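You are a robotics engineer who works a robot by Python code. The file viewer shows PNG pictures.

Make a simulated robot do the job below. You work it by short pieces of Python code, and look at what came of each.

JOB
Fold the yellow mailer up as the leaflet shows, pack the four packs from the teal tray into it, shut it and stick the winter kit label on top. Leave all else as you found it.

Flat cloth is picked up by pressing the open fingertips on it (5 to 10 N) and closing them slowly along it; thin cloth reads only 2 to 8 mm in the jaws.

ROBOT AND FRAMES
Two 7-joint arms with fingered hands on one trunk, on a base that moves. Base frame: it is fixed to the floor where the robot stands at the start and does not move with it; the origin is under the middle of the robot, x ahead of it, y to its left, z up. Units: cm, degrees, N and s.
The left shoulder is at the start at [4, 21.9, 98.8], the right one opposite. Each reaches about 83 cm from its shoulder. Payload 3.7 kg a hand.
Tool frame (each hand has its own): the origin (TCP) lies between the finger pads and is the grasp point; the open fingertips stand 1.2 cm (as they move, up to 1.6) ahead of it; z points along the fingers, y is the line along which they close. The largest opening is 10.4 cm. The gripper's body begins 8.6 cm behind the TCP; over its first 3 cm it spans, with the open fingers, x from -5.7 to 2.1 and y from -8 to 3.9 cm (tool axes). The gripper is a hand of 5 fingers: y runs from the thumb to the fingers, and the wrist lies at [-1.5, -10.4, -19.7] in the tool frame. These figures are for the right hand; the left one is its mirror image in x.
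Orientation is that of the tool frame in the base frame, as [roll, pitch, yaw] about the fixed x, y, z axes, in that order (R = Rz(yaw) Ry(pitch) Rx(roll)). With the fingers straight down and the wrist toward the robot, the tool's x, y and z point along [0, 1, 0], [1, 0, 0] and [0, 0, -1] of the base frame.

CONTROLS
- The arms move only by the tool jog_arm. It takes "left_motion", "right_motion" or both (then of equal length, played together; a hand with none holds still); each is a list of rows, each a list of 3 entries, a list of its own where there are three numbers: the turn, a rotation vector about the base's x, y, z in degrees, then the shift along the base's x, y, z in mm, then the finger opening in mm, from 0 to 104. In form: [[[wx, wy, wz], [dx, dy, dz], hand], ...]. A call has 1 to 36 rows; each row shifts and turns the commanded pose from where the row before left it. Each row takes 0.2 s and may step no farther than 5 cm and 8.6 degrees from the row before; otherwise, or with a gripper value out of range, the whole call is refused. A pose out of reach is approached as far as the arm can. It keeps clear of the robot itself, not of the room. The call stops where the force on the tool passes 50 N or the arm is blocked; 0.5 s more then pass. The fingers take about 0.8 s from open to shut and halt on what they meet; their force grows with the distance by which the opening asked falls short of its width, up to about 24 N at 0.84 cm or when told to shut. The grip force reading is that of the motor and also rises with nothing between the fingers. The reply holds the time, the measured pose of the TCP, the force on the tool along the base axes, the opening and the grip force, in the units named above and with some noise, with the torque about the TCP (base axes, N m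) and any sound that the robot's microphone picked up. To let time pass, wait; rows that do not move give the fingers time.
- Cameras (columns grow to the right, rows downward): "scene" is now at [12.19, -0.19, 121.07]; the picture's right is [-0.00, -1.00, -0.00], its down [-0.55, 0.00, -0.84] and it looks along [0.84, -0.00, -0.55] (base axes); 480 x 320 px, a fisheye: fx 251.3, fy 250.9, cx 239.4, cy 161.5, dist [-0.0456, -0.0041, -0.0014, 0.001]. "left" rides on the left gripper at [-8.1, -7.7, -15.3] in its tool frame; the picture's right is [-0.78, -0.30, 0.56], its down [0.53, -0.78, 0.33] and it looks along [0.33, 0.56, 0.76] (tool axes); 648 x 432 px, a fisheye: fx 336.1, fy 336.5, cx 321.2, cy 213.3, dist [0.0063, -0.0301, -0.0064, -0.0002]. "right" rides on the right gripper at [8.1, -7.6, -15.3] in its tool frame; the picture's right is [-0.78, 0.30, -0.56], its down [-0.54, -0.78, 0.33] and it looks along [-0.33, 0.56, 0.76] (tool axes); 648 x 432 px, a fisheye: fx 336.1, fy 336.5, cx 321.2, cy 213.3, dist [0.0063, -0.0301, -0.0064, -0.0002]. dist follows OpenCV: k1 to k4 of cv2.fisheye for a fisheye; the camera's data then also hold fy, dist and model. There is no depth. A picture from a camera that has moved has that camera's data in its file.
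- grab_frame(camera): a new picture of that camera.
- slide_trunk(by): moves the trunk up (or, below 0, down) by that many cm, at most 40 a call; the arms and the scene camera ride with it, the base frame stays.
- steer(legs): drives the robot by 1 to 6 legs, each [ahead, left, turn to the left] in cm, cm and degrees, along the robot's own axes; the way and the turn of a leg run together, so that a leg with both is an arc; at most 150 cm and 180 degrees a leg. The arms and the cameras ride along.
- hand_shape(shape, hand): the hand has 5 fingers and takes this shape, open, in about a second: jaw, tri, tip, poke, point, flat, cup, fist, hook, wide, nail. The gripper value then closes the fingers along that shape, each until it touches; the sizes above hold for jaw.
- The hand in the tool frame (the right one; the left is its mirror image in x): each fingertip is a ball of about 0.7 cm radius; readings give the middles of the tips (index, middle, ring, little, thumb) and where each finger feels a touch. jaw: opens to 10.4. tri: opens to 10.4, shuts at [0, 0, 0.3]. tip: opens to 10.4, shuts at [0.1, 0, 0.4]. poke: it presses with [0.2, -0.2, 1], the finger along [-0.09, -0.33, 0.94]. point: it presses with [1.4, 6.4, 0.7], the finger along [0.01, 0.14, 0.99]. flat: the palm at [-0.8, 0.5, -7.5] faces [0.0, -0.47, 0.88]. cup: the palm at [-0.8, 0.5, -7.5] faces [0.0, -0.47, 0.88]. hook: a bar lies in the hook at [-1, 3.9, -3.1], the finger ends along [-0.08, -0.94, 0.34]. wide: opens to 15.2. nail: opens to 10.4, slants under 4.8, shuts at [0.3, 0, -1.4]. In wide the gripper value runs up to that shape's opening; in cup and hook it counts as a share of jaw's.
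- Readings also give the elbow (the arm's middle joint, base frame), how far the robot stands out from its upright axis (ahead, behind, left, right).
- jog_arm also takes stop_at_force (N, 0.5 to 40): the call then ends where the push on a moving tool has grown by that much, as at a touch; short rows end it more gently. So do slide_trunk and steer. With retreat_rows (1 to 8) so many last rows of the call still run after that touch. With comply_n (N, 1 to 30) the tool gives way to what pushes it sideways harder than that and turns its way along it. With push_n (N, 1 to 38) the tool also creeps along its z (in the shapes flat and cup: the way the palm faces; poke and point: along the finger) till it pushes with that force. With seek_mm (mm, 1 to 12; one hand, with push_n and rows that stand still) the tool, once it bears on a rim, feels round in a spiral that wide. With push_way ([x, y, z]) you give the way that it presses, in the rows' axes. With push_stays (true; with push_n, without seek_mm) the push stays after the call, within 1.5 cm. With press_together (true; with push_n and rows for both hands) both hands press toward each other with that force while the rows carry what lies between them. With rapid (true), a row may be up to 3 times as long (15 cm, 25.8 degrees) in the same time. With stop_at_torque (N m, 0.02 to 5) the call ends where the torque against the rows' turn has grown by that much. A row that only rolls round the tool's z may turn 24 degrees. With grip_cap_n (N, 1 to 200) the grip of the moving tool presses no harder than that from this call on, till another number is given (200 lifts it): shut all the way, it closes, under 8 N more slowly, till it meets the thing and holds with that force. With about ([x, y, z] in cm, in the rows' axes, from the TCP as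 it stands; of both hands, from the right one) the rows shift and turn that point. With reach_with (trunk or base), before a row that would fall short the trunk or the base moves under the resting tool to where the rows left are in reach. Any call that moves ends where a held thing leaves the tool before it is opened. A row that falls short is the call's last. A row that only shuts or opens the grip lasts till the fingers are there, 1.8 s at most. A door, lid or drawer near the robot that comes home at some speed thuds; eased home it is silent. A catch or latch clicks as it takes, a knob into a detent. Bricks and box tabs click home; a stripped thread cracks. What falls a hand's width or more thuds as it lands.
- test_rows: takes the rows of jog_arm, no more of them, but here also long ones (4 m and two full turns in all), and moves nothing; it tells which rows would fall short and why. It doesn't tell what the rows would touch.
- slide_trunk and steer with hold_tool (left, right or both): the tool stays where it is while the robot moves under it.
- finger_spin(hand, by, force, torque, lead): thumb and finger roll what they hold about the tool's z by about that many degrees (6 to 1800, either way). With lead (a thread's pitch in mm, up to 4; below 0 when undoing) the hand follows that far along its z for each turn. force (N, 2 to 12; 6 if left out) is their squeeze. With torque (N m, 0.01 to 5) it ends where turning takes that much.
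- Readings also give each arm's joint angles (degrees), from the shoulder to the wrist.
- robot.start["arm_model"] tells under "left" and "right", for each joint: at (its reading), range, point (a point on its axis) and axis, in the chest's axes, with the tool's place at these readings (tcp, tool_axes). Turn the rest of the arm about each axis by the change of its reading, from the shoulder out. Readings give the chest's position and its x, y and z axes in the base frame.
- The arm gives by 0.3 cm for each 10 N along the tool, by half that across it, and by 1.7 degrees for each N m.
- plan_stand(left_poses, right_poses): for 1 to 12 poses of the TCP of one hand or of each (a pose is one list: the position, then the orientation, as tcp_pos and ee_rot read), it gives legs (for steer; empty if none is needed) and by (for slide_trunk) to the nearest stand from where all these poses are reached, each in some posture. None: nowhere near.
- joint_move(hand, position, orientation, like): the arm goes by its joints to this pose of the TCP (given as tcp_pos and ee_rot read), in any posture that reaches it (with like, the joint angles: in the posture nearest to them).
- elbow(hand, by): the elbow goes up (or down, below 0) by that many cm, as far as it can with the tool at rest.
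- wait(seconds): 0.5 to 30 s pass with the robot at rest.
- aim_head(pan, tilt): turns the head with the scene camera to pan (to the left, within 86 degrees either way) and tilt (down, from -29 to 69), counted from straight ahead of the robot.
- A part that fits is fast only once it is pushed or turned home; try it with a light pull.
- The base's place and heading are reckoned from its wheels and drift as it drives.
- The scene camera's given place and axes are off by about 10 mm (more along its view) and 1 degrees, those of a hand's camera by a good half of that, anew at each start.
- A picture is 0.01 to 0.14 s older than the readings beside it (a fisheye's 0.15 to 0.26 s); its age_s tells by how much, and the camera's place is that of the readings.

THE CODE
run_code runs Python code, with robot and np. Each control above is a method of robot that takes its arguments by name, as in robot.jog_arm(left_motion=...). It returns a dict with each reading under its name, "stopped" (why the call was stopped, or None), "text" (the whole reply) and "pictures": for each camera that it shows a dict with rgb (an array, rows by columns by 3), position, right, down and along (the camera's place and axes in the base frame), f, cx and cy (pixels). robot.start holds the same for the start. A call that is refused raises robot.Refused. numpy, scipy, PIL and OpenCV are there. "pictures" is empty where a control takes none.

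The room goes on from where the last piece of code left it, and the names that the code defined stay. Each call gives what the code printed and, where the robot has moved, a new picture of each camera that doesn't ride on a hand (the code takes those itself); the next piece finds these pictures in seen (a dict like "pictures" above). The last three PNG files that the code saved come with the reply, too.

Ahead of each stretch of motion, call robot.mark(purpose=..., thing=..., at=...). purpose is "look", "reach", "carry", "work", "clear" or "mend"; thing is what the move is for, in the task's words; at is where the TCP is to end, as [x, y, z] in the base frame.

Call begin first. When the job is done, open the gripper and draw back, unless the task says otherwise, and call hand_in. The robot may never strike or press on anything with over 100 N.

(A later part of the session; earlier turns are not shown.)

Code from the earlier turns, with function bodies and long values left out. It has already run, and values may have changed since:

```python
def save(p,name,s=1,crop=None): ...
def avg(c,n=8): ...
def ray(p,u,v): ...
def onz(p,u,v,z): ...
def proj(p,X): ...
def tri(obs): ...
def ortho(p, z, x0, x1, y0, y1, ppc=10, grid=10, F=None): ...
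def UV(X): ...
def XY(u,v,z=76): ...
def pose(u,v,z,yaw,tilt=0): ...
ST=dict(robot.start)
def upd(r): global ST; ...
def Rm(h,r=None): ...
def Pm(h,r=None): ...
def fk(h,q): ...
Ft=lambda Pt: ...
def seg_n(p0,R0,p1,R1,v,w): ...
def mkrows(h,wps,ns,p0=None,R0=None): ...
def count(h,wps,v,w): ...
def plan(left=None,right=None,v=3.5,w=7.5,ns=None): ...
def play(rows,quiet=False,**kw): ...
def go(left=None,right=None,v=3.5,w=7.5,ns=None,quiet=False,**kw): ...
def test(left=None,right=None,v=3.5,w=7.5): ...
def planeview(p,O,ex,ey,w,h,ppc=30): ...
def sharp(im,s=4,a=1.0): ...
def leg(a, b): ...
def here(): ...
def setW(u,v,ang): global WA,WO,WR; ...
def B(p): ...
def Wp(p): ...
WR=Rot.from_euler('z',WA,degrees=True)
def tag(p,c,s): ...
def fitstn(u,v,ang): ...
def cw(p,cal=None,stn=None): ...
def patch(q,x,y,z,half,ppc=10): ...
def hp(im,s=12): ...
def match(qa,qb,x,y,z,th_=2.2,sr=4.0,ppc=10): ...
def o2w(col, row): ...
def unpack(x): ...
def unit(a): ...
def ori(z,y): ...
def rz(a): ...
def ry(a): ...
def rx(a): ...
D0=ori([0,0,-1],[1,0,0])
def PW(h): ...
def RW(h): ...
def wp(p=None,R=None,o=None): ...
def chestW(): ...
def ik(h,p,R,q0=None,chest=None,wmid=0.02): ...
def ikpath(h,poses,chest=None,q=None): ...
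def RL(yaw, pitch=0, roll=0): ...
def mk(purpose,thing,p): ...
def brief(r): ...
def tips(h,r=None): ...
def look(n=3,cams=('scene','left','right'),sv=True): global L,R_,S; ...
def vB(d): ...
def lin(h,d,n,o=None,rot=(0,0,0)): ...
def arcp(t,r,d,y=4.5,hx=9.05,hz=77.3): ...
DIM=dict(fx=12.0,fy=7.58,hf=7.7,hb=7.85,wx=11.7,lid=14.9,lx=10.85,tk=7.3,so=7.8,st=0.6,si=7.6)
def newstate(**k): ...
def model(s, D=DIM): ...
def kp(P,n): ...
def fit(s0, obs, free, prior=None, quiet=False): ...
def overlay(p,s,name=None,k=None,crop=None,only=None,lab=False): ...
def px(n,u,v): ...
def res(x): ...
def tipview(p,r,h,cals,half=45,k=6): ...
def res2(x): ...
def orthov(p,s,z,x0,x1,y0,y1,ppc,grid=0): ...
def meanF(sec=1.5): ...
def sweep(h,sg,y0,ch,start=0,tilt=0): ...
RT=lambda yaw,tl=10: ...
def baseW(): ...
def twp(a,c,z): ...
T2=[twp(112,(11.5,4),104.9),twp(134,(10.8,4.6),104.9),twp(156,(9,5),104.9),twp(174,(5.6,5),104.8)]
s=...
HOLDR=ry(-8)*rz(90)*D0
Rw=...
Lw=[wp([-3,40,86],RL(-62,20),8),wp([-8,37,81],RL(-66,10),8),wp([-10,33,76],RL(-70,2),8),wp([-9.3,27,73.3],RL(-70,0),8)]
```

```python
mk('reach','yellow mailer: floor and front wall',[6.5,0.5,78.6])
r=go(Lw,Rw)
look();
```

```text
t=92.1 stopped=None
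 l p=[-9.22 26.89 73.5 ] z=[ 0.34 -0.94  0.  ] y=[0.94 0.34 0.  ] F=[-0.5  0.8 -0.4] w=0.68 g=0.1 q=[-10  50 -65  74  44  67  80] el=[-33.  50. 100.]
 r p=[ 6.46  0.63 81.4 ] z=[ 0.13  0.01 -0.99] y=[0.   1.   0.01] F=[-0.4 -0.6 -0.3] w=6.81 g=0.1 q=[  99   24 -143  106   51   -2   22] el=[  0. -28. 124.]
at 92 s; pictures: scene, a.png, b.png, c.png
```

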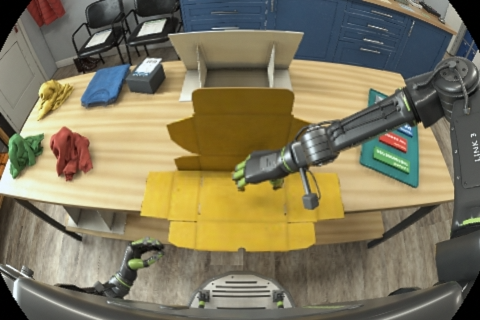

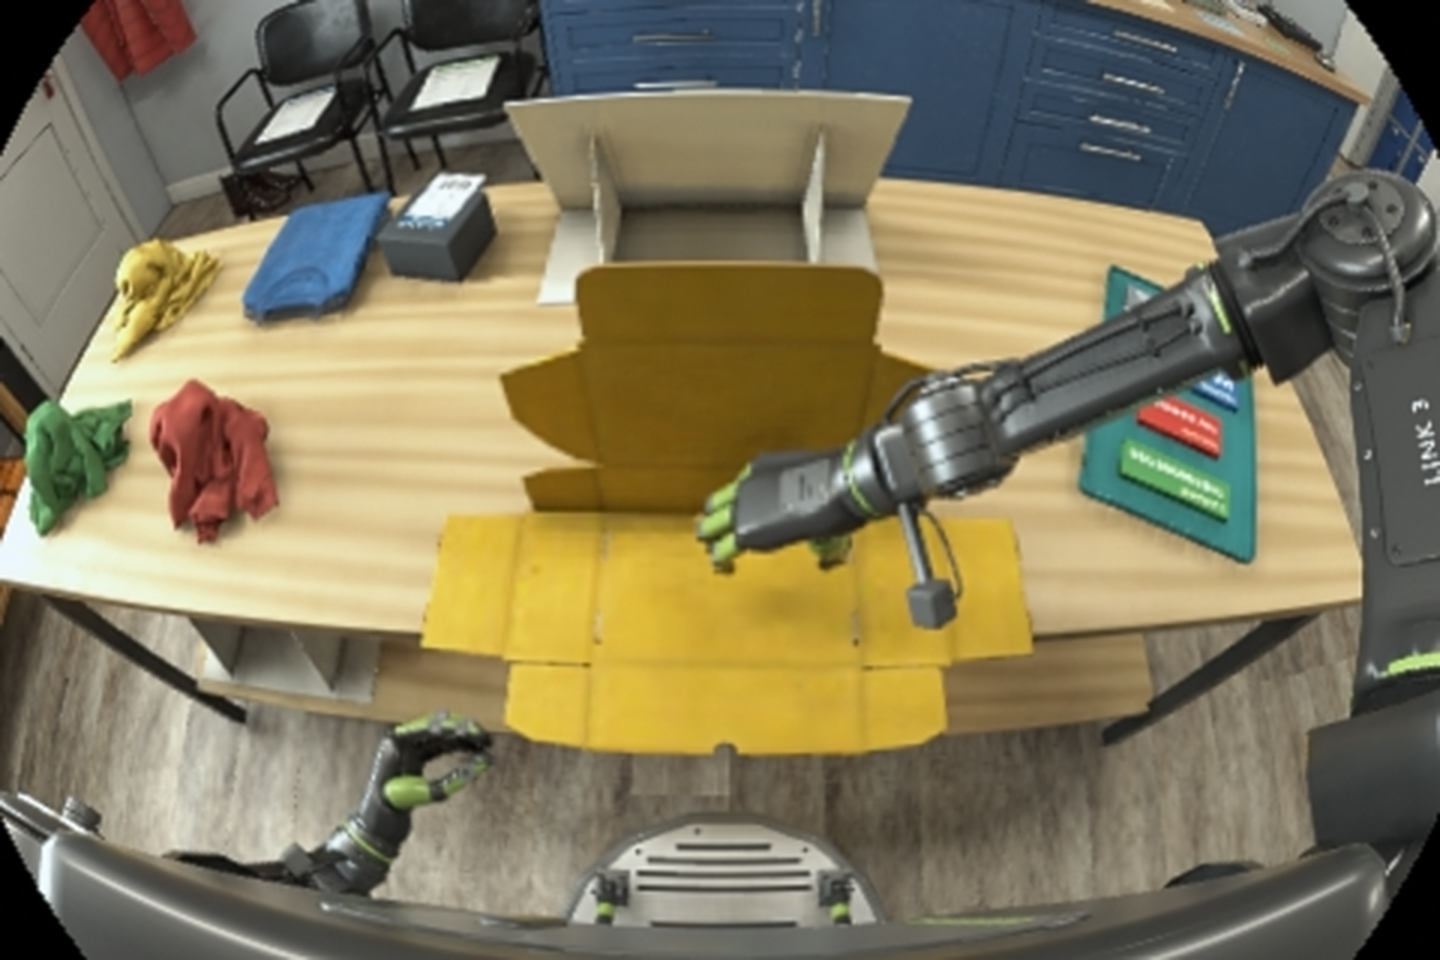

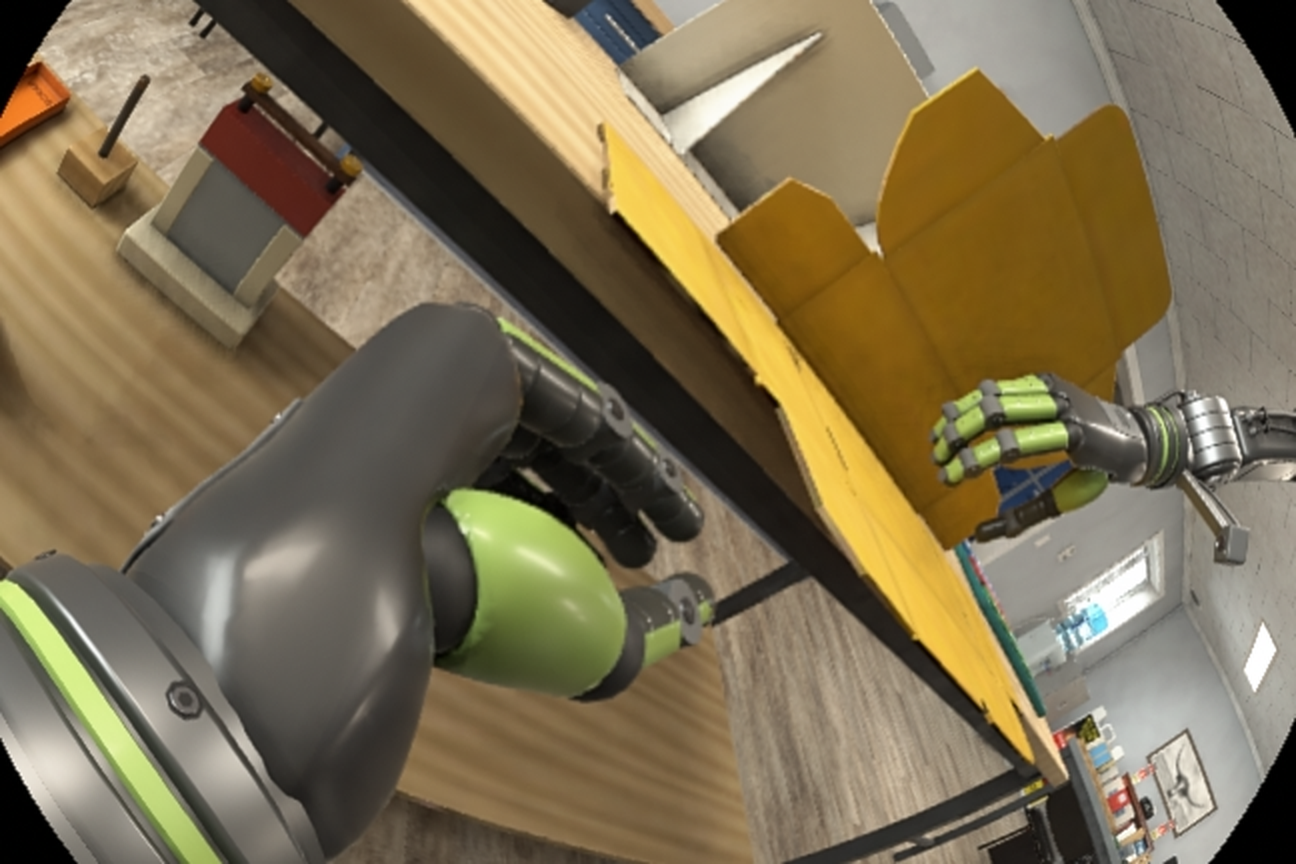

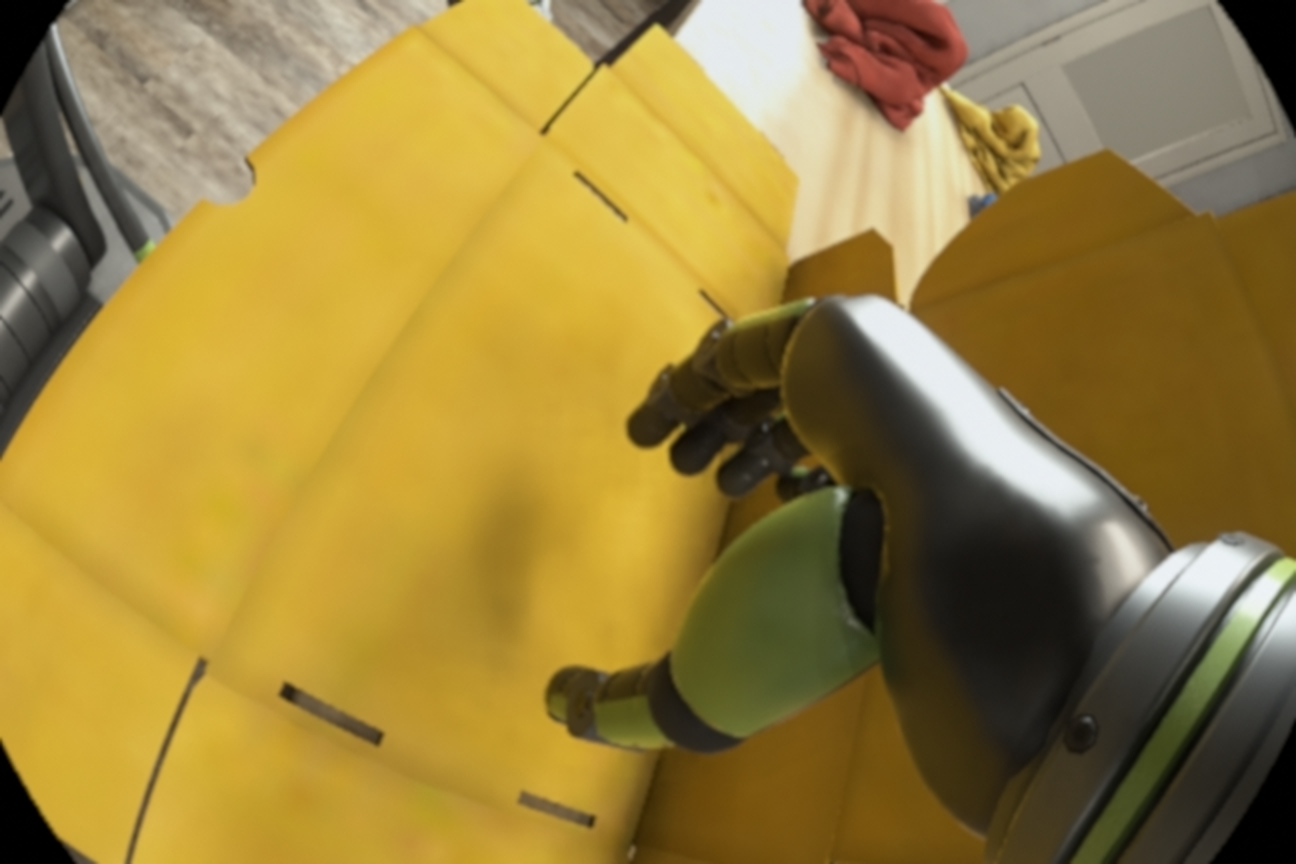

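```python
s=fit(dict(s,x=5,y=5,yaw=-90,rx=0,ry=0,z=77.15,lid=0),[(R_,'sRF0',284,689),(R_,'sRF1',381,740),(R_,'sRB1',520,798),(R_,'sRB0',593,822),(R_,'sLF0',576,174),(R_,'sLF1',627,219),(R_,'sLB1',701,292),(R_,('siL',1),657,25),(R_,('dL',5),1108,149),(R_,('eBL',2),873,229),(R_,('front',1),417,27),
 (L,('siL',2),606,124),(L,('siL',1),613,210),(L,('dL',5),976,68),(L,('eBL',2),790,178),(L,('eBL',3),833,200),(L,('lid',1),1052,138),(S,('siL',1),421,646),(S,('siR',1),1032,652),(S,('siR',2),1012,520),(S,('dL',5),499,376)],['x','y','yaw','back','lid'])
overlay(R_,s,'a.png');overlay(L,s,'b.png');
```

```text
{'x': 6.0, 'y': 4.6, 'yaw': -90.6, 'back': 91.0, 'lid': -5.7}
res [0.9 0.5 0.6 1.  0.2 0.5 0.5 0.9 0.4 1.2 0.6 2.9 1.4 1.7 0.7 1.6 2.3 1.8
 1.1 0.2 1.1]
at 92 s; pictures: a.png, b.png
```

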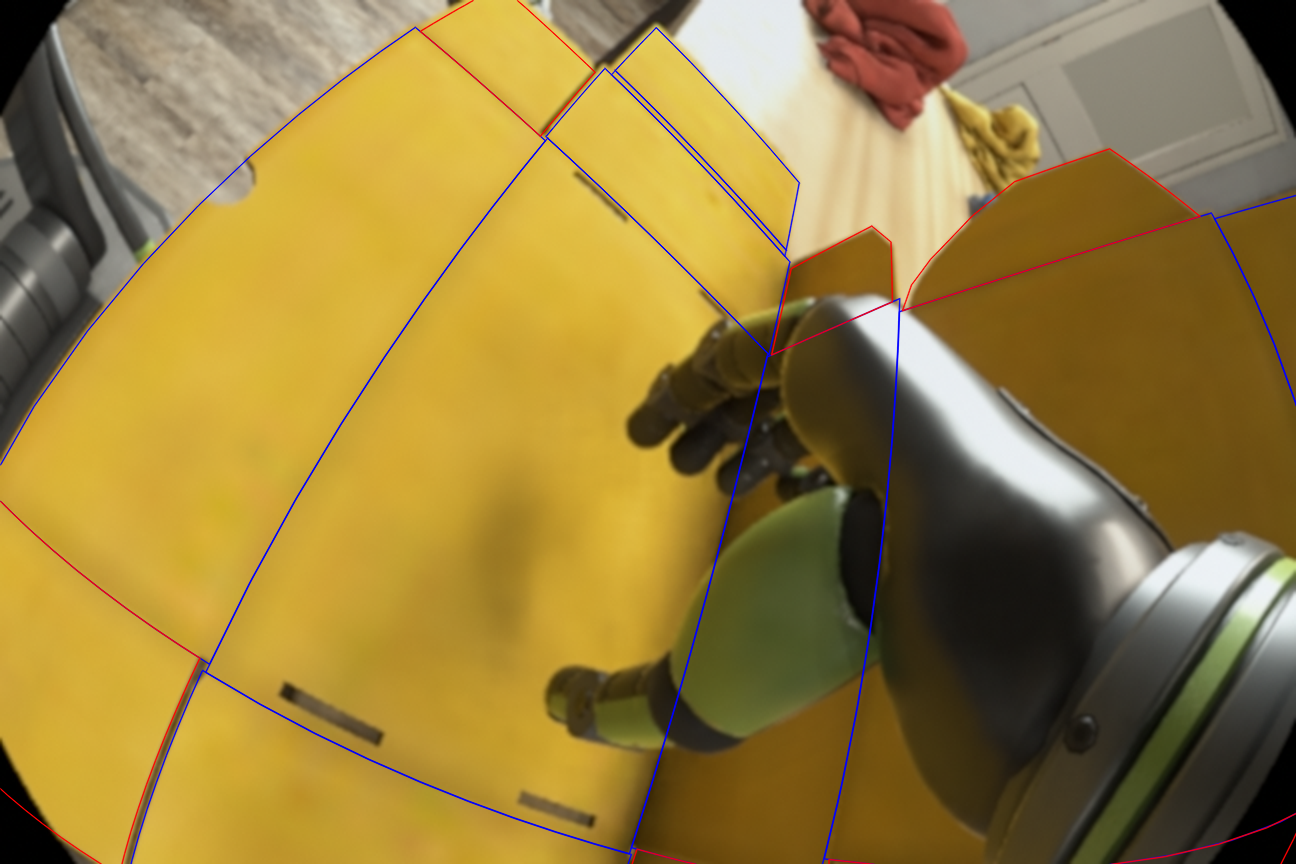

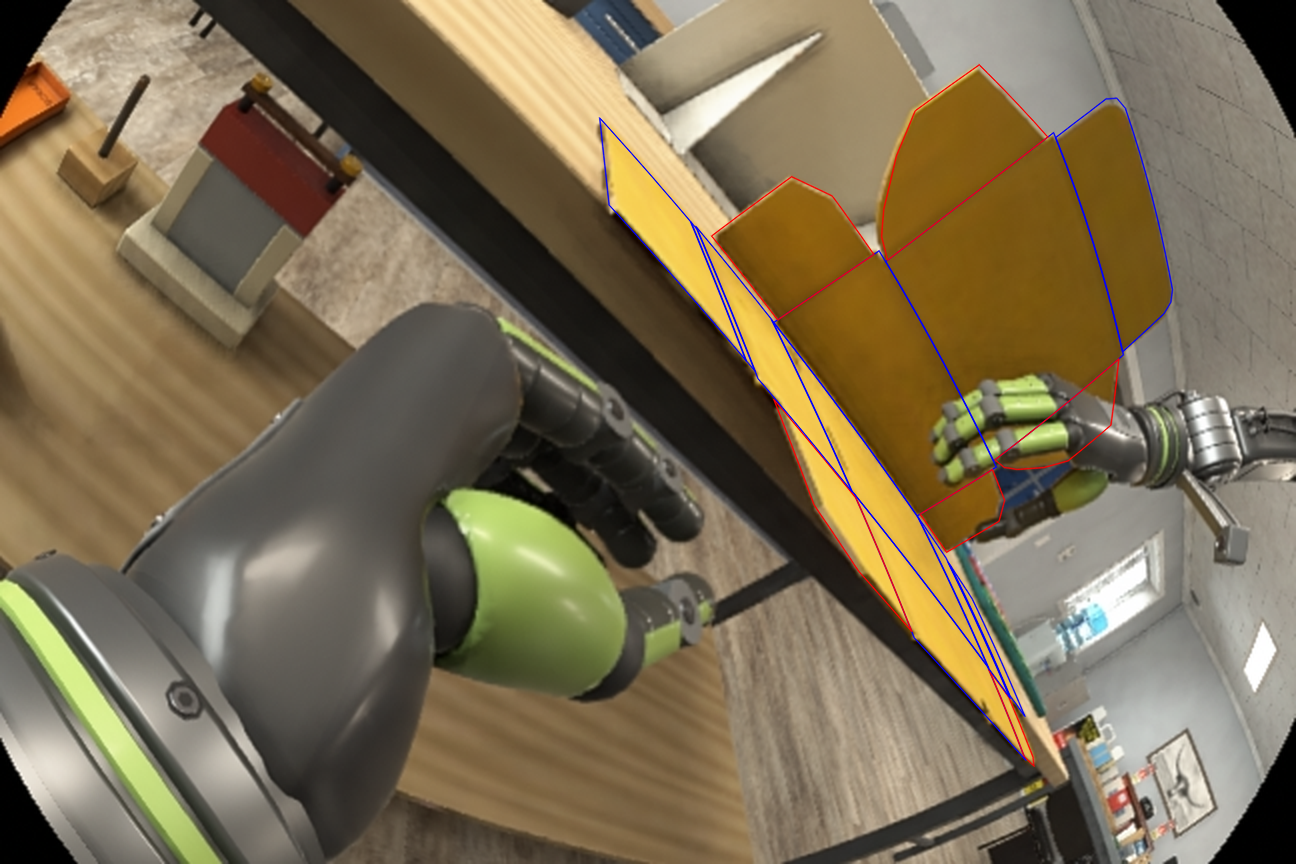

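```python
mk('work','yellow mailer: hold its floor down',[7.4,2.5,78.4])
r=play({'right':lin('right',[0.95,1.9,-2.0],3)+lin('right',[0,0,-1.8],6)},stop_at_force=3,quiet=True)
r=play({'right':lin('right',[0,0,0],3)},push_n=13,push_way=[0,0,-1],push_stays=True)
def touch_pose(h,R,o,e,n,rad,ax,axpos,ref=0,T=None,use=(0,1,2,4),gap=0.85):
    # panel through o, running along e, outer normal n, hinge direction ax; returns TCP so that the nearest tip touches
    T=np.array(ST[h+'_fingertips'] if T is None else T); V=R.apply(T)
    dn=gap-min(V[i]@n for i in use)
    return np.array(o)+e*(rad-V[ref]@e)+n*dn+ax*(axpos-V[ref]@ax)
def fw(t,rad,R,y=8.5):
    t=np.radians(t); e=np.array([-np.cos(t),0,np.sin(t)]); n=np.array([-np.sin(t),0,-np.cos(t)])
    return touch_pose('left',R,[-1.62,0,77.15],e,n,rad,np.array([0,1.,0]),y)
FW=[(0,6.2,RL(-70,0)),(20,6.3,RL(-69,0)),(42,6.4,RL(-67,2)),(65,6.5,RL(-65,8)),(88,6.6,RL(-62,18)),(110,6.7,RL(-60,30)),(133,6.8,RL(-58,43))]
p0=fw(*FW[0]); p0[2]=73.4
A=[wp(p0,RL(-70,0),8)]+[wp(fw(*a),a[2]) for a in FW[1:]]
for a in A: print(Wp(a[0]).round(2))
test(A)
```

```text
t=95.9 stopped=None
 l p=[-9.42 26.94 73.5 ] z=[ 0.34 -0.94 -0.  ] y=[0.94 0.34 0.  ] F=[ 0.3  0.1 -0.4] w=0.68 g=0.1 q=[-10  50 -65  74  44  67  80] el=[-33.  50. 100.]
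 r p=[ 7.26  2.63 78.51] z=[ 0.14  0.01 -0.99] y=[0.   1.   0.01] F=[-0.4 -2.8 13.2] w=7.28 g=0.3 q=[  93   20 -141   99   50   -2   22] el=[  1. -26. 121.]
 ! left_mean force: [0.13, 0.07, 0.12]
 ! right_mean force: [-0.13, 1.83, 11.51]
 ! right_still pressing with: 13
 ! right_touch: [[1.06, 4.41, 1.09], -, -, -, [0.34, -4.94, 1.11]]
[-8.96  8.5  73.4 ]
[-8.97  8.48 77.91]
[-8.09  8.46 80.21]
[-6.31  8.47 82.14]
[-3.91  8.49 83.27]
[-1.49  8.52 83.46]
[ 0.66  8.52 82.96]
every row is in reach
left fingertips at the last pose, as now bent (base frame): [[118.3, 3.0, 83.1], [119.3, 2.5, 81.9], [120.6, 1.8, 80.9], [122.2, 0.8, 80.6], [119.7, 4.9, 82.7]]
at 96 s; pictures: scene
```

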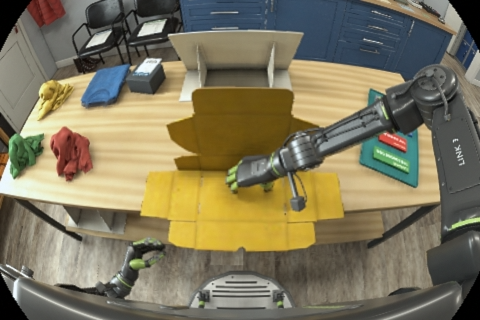

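```python
mk('work','yellow mailer: fold the front wall up',Wp(A[-1][0]))
r=go(A,ns=[6,3,2,2,2,3,3])
look();
```

```text
t=100.8 stopped=None
 l p=[ 0.42  8.24 83.26] z=[ 0.39 -0.63 -0.68] y=[ 0.85  0.53 -0.  ] F=[-3.3  0.3  0.9] w=0.68 g=0.1 q=[-10  27 -50 128 148  60 -68] el=[-33.  40.  92.]
 r p=[ 7.36  2.58 78.58] z=[ 0.14  0.01 -0.99] y=[0.   1.   0.01] F=[ 1.  -0.5 12.7] w=6.68 g=0.1 q=[  93   20 -141   98   50   -2   22] el=[  1. -26. 121.]
 ! left_touch: [[-1.04, 1.77, 0.65], [0.91, 3.15, -0.08], -, -, -]
 ! right_still pressing with: 13
 ! right_touch: [[0.9, 4.43, 1.08], -, -, -, [0.19, -4.76, 1.08]]
at 101 s; pictures: scene, a.png, b.png, c.png
```

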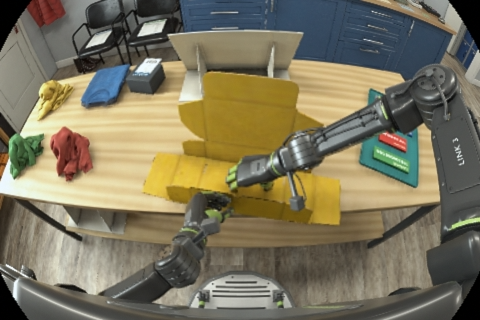

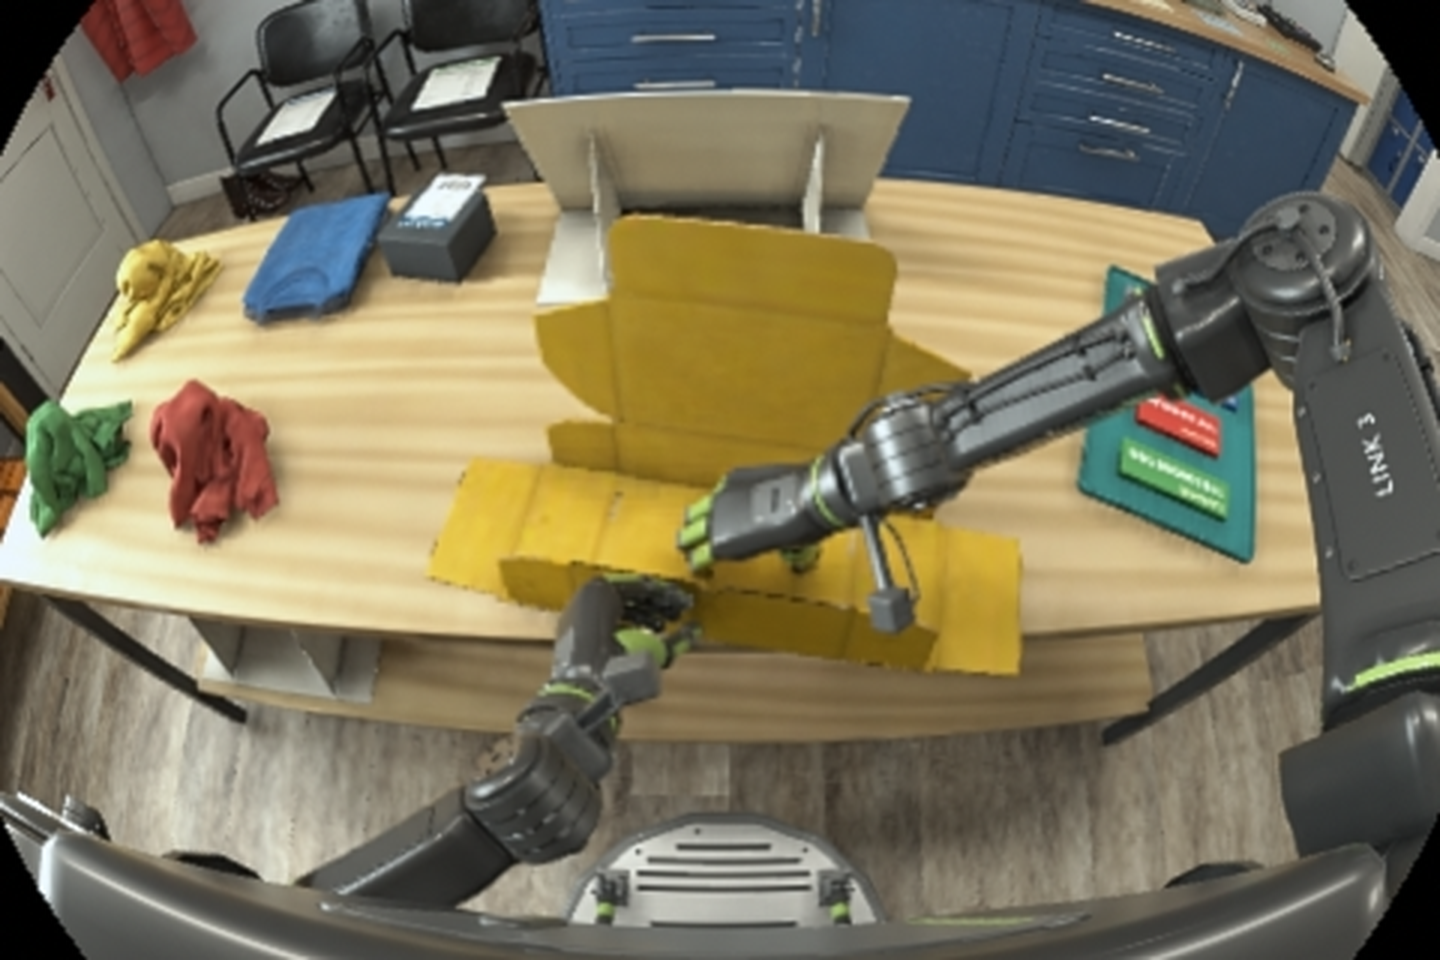

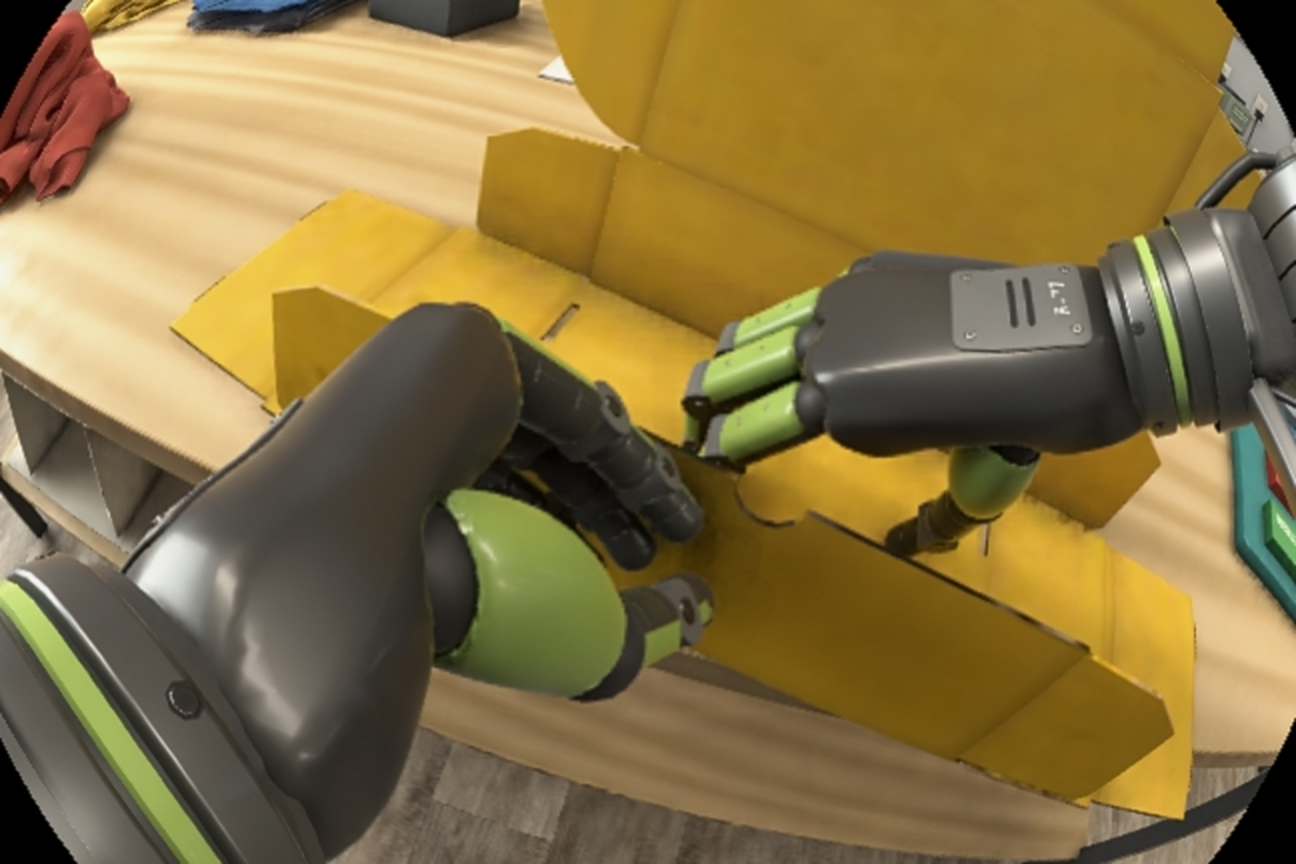

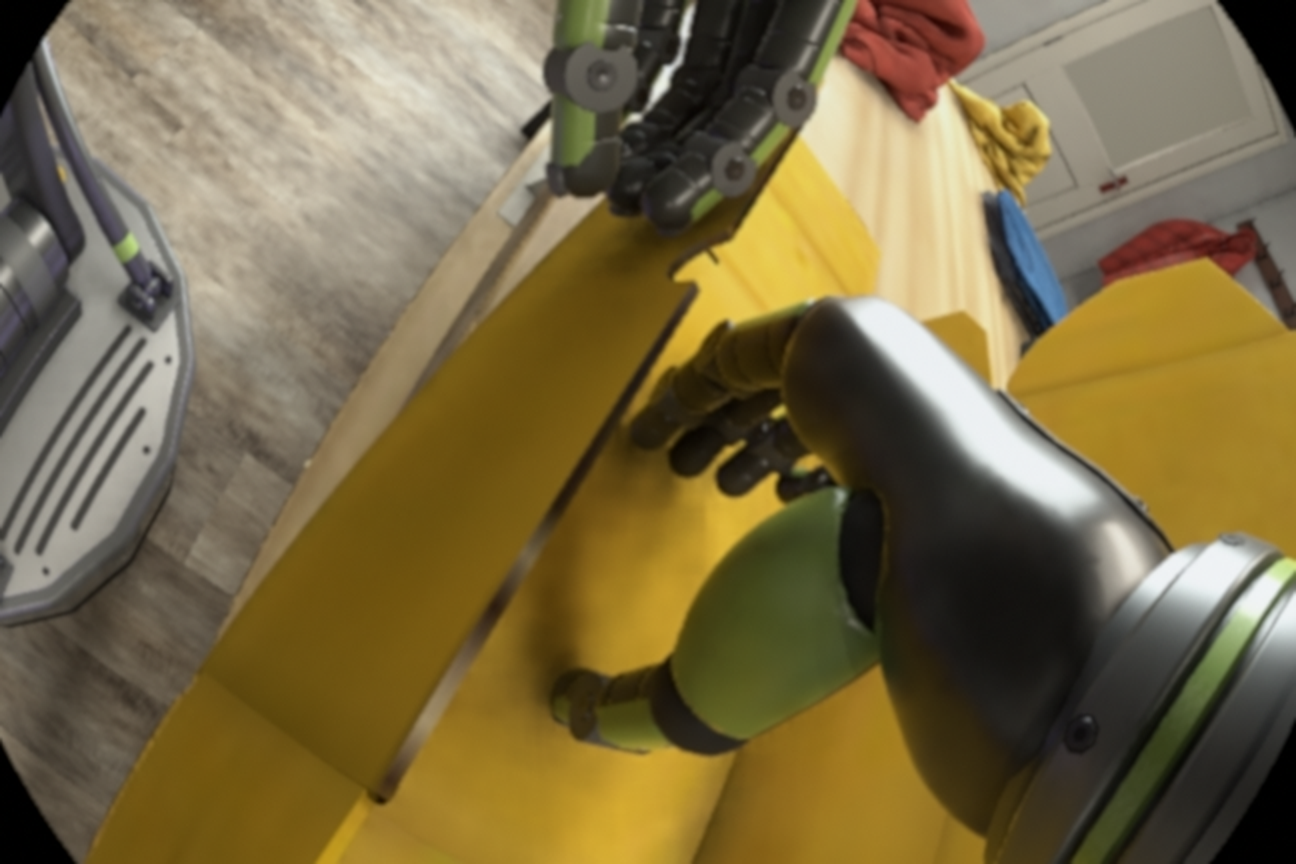

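```python
s=fit(dict(s,x=8,y=4,yaw=-99,front=110),[(L,'sLB0',577,305),(L,'sLB1',548,338),(L,('siL',2),352,189),(L,('siL',1),171,327),(L,('eBL',2),488,138),(L,('eBL',3),530,127),(L,('eBL',1),477,228),(L,('eFL',2),273,293),(L,('eFL',3),317,287),(L,('front',2),1088,649),(L,('eFR',2),1172,732),(L,('eFR',3),1160,699),(L,('siR',1),1185,817),(L,('siR',2),1192,597),(L,('eBR',2),1160,463),(L,('lid',2),1222,88),
 (R_,('front',2),380,798),(R_,('dL',5),1208,258),(R_,('eBL',2),962,311),(S,('siL',1),429,576),(S,('siL',2),472,459),(S,('siR',1),1018,674),(S,('siR',2),1019,540),(S,('dL',5),535,315)],['x','y','yaw','back','lid','front','rx','ry','z'])
overlay(R_,s,'a.png');overlay(L,s,'b.png');
print(tips('right').round(1),tips('left').round(1))
```

```text
{'x': 8.6, 'y': 5.0, 'yaw': -100.0, 'back': 84.3, 'lid': -1.5, 'front': 102.6, 'rx': 0.5, 'ry': 0.0, 'z': 77.2}
res [0.2 1.  0.7 0.8 0.5 0.4 0.8 0.2 0.4 0.3 0.6 1.  1.4 0.5 0.7 0.8 0.8 0.5
 1.1 0.7 1.6 0.5 0.9 0.9]
[[ 6.9  6.7 78.1]
 [ 8.5  6.7 78.4]
 [10.1  6.8 79. ]
 [11.5  6.8 80.4]
 [ 7.5 -1.7 78.3]] [[ 1.7  8.2 83.4]
 [ 1.1  9.2 82.2]
 [ 0.5 10.5 81.2]
 [-0.3 12.2 80.9]
 [-0.5  7.4 83. ]]
at 101 s; pictures: a.png, b.png
```

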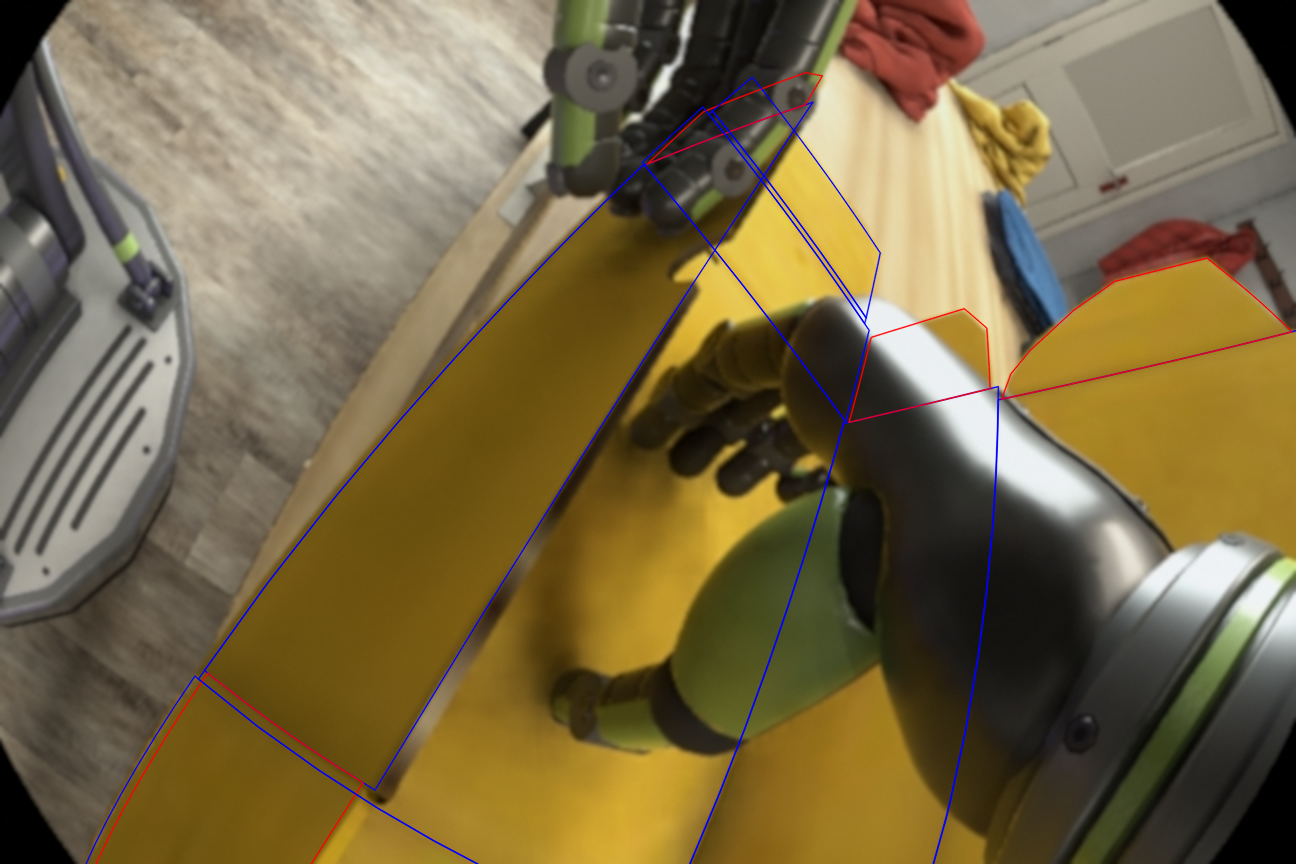

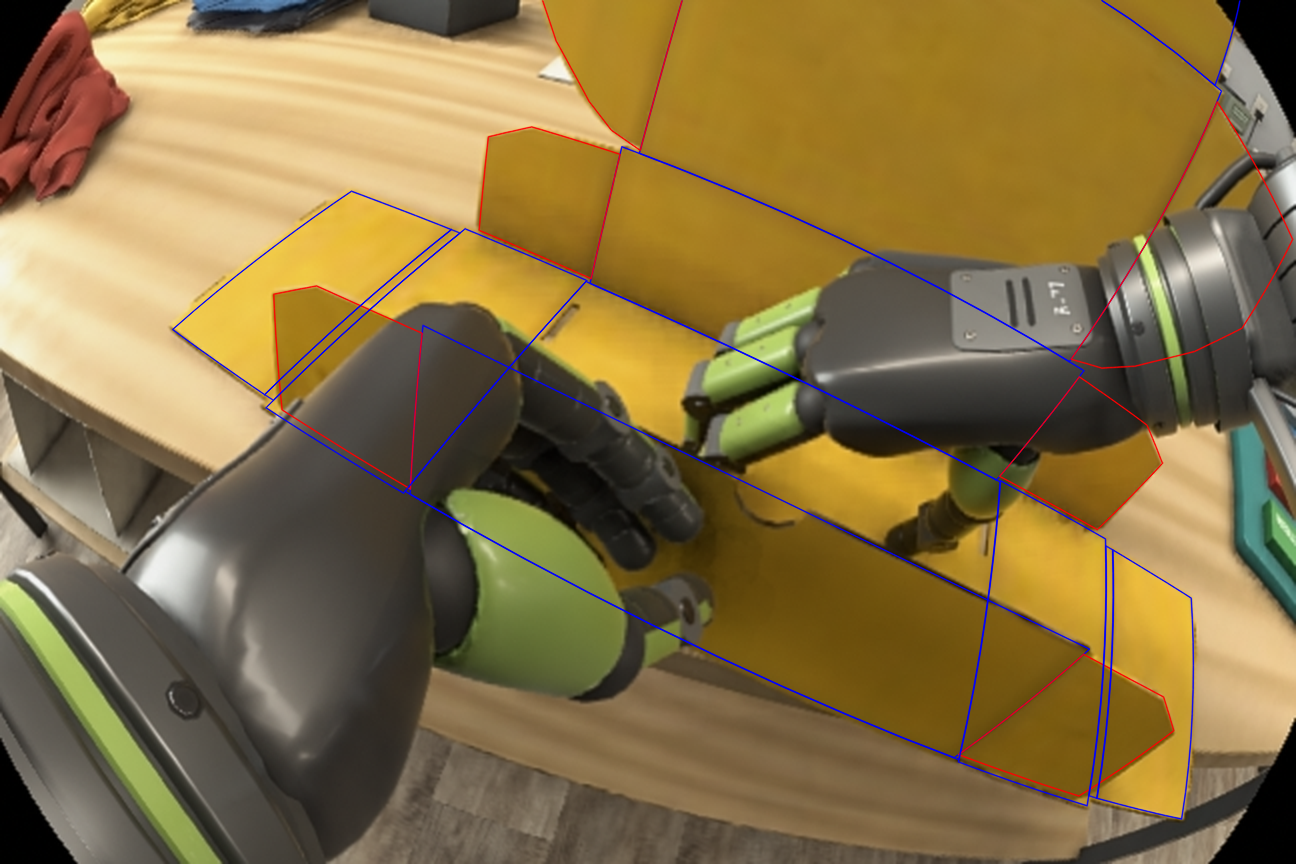

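```python
def bx(X,Y,h,st=None):
    st=st or s; return np.array([st['x'],st['y'],77.15])+rz(st['yaw']).apply([X,Y,h])
def bR(st=None): return rz((st or s)['yaw']+90)
def fw2(t,rad,R,X,st=None):
    Rb=rz((st or s)['yaw']); t=np.radians(t); e=Rb.apply([0,-np.cos(t),np.sin(t)]); n=Rb.apply([0,-np.sin(t),-np.cos(t)])
    return touch_pose('left',R,bx(0,-DIM['fy'],0,st),e,n,rad,Rb.apply([1,0,0]),X)
F2=[(62,6.6,-45,12),(85,6.6,-44,20),(103,6.7,-43,28),(119,6.8,-42,36),(134,6.8,-41,43)]
A=[wp(fw2(t,r_,bR()*RL(yw,pt),2.4),bR()*RL(yw,pt)) for t,r_,yw,pt in F2]
Lb=[wp(fw2(80,6.6,RL(-56,24),-2),RL(-56,24)),A[0]]
test(Lb+A[1:])
ikpath('left',[(Wp(p),WR.inv()*R) for p,R,o in A]);
HR=bR()*ry(-6)*rz(90)*D0
print(bx(2,1.7,1.3))
```

```text
every row is in reach
left fingertips at the last pose, as now bent (base frame): [[113.2, 5.8, 82.4], [114.3, 5.4, 81.2], [115.7, 4.8, 80.2], [117.4, 4.0, 80.0], [114.4, 7.8, 82.0]]
[-4.3  4.4 82.1] [-13.  28. -63. 109.  92.  48.   0.] err 0.00 elbow [-35.  40.  93.] wrist [-24.  14.  85.]
[-1.9  4.  83.2] [-11.  27. -62. 115. 111.  50. -22.] err 0.00 elbow [-34.  39.  92.] wrist [-22.  13.  89.]
[ 0.1  3.7 83.5] [ -8.  23. -60. 118. 125.  55. -40.] err 0.00 elbow [-33.  38.  91.] wrist [-19.  12.  91.]
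[ 2.   3.4 83.3] [ -7.  17. -56. 119. 134.  61. -56.] err 0.00 elbow [-32.  35.  90.] wrist [-17.  10.  94.]
[ 3.3  3.1 82.6] [ -7.  11. -52. 117. 139.  66. -68.] err 0.00 elbow [-32.  31.  90.] wrist [-15.   9.  95.]
[ 9.96933394  2.70322468 78.45      ]
at 101 s; pictures: scene
```

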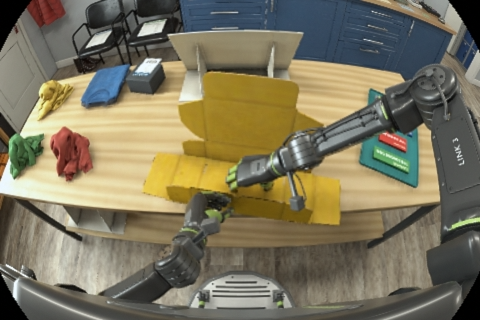

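```python
mk('mend','yellow mailer: firmer hold on its floor',bx(2,1.7,1.2))
r=go(Lb,ns=[2,3],quiet=True)
r=go(right=[wp(PW('right')+[0.3,0,0.9],None,80),wp(bx(2,1.7,2.1),HR,104)],ns=[1,3],quiet=True)
r=play({'right':lin('right',[0,0,-1.6],5)},stop_at_force=4,quiet=True)
r=play({'right':lin('right',[0,0,0],4)},push_n=22,push_way=[0,0,-1],push_stays=True)
print(ST['right_fingertips'])
look();
```

```text
Traceback (most recent call last):
  File "code53", line 3, in <module>
    r=go(Lb,ns=[2,3],quiet=True)
  File "code8", line 48, in go
    return play(plan(left,right,v,w,ns),quiet,**kw)
  File "code8", line 42, in play
    r=upd(robot.jog_arm(**{h+'_motion':x[i:i+c] for h,x in rows.items()},**kw))
          ~~~~~~~~~~~~~^^^^^^^^^^^^^^^^^^^^^^^^^^^^^^^^^^^^^^^^^^^^^^^^^^^^^^^
Refused: row 1 steps farther than a row can; nothing moved
at 101 s; pictures: scene
```

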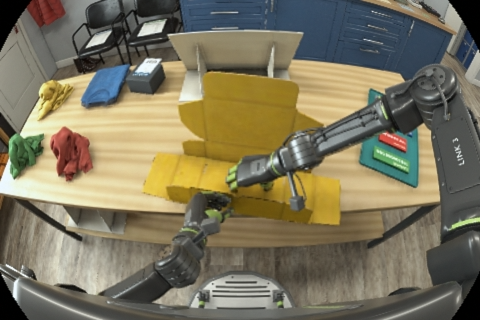

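```python
def plan(left=None,right=None,v=3.5,w=7.5,ns=None):
    W={h:x for h,x in (('left',left),('right',right)) if x}
    N={h:count(h,x,v,w) for h,x in W.items()}
    if ns is not None:
        N={h:[max(a,b) for a,b in zip(ns,count(h,W[h],4.8,8.3))] for h in W}
    if len(W)==2 and len(left)==len(right):
        m=[max(a,b) for a,b in zip(N['left'],N['right'])]; N={'left':m,'right':m}
    rows={h:mkrows(h,W[h],N[h]) for h in W}
    L=max(len(x) for x in rows.values())
    for h in rows:
        while len(rows[h])<L: rows[h].append([[0,0,0],[0,0,0],rows[h][-1][2]])
    return rows
r=go(Lb,ns=[2,3],quiet=True)
r=go(right=[wp(PW('right')+[0.3,0,0.9],None,80),wp(bx(2,1.7,2.1),HR,104)],ns=[1,3],quiet=True)
r=play({'right':lin('right',[0,0,-1.6],5)},stop_at_force=4,quiet=True)
r=play({'right':lin('right',[0,0,0],4)},push_n=22,push_way=[0,0,-1],push_stays=True)
print(ST['right_fingertips'])
look();
```

```text
t=106.8 stopped=None
 l p=[-4.08  4.5  81.67] z=[ 0.57 -0.8  -0.21] y=[0.81 0.58 0.  ] F=[-1.4  0.  -0.9] w=0.73 g=0.0 q=[-27  19 -45 108  81  32   2] el=[-42.  36.  93.]
 r p=[10.09  2.69 78.09] z=[ 0.12  0.01 -0.99] y=[0.17 0.99 0.03] F=[-1.6 -3.9 21.9] w=10.28 g=0.0 q=[  90   21 -137   94   52   -5   25] el=[  1. -27. 119.]
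 ! left_mean force: [0.15, 0.04, -0.16]
 ! right_mean force: [-0.26, 2.97, 15.45]
 ! right_still pressing with: 22
 ! right_touch: [-, [-0.57, 5.98, 1.18], -, -, [0.09, -6.12, 0.69]]
[[0.54, 5.83, 0.25], [-1.1, 5.76, 0.28], [-2.81, 5.99, -0.01], [-4.33, 5.44, -1.77], [-0.04, -6.14, 0.16]]
at 107 s; pictures: scene, a.png, b.png, c.png
```

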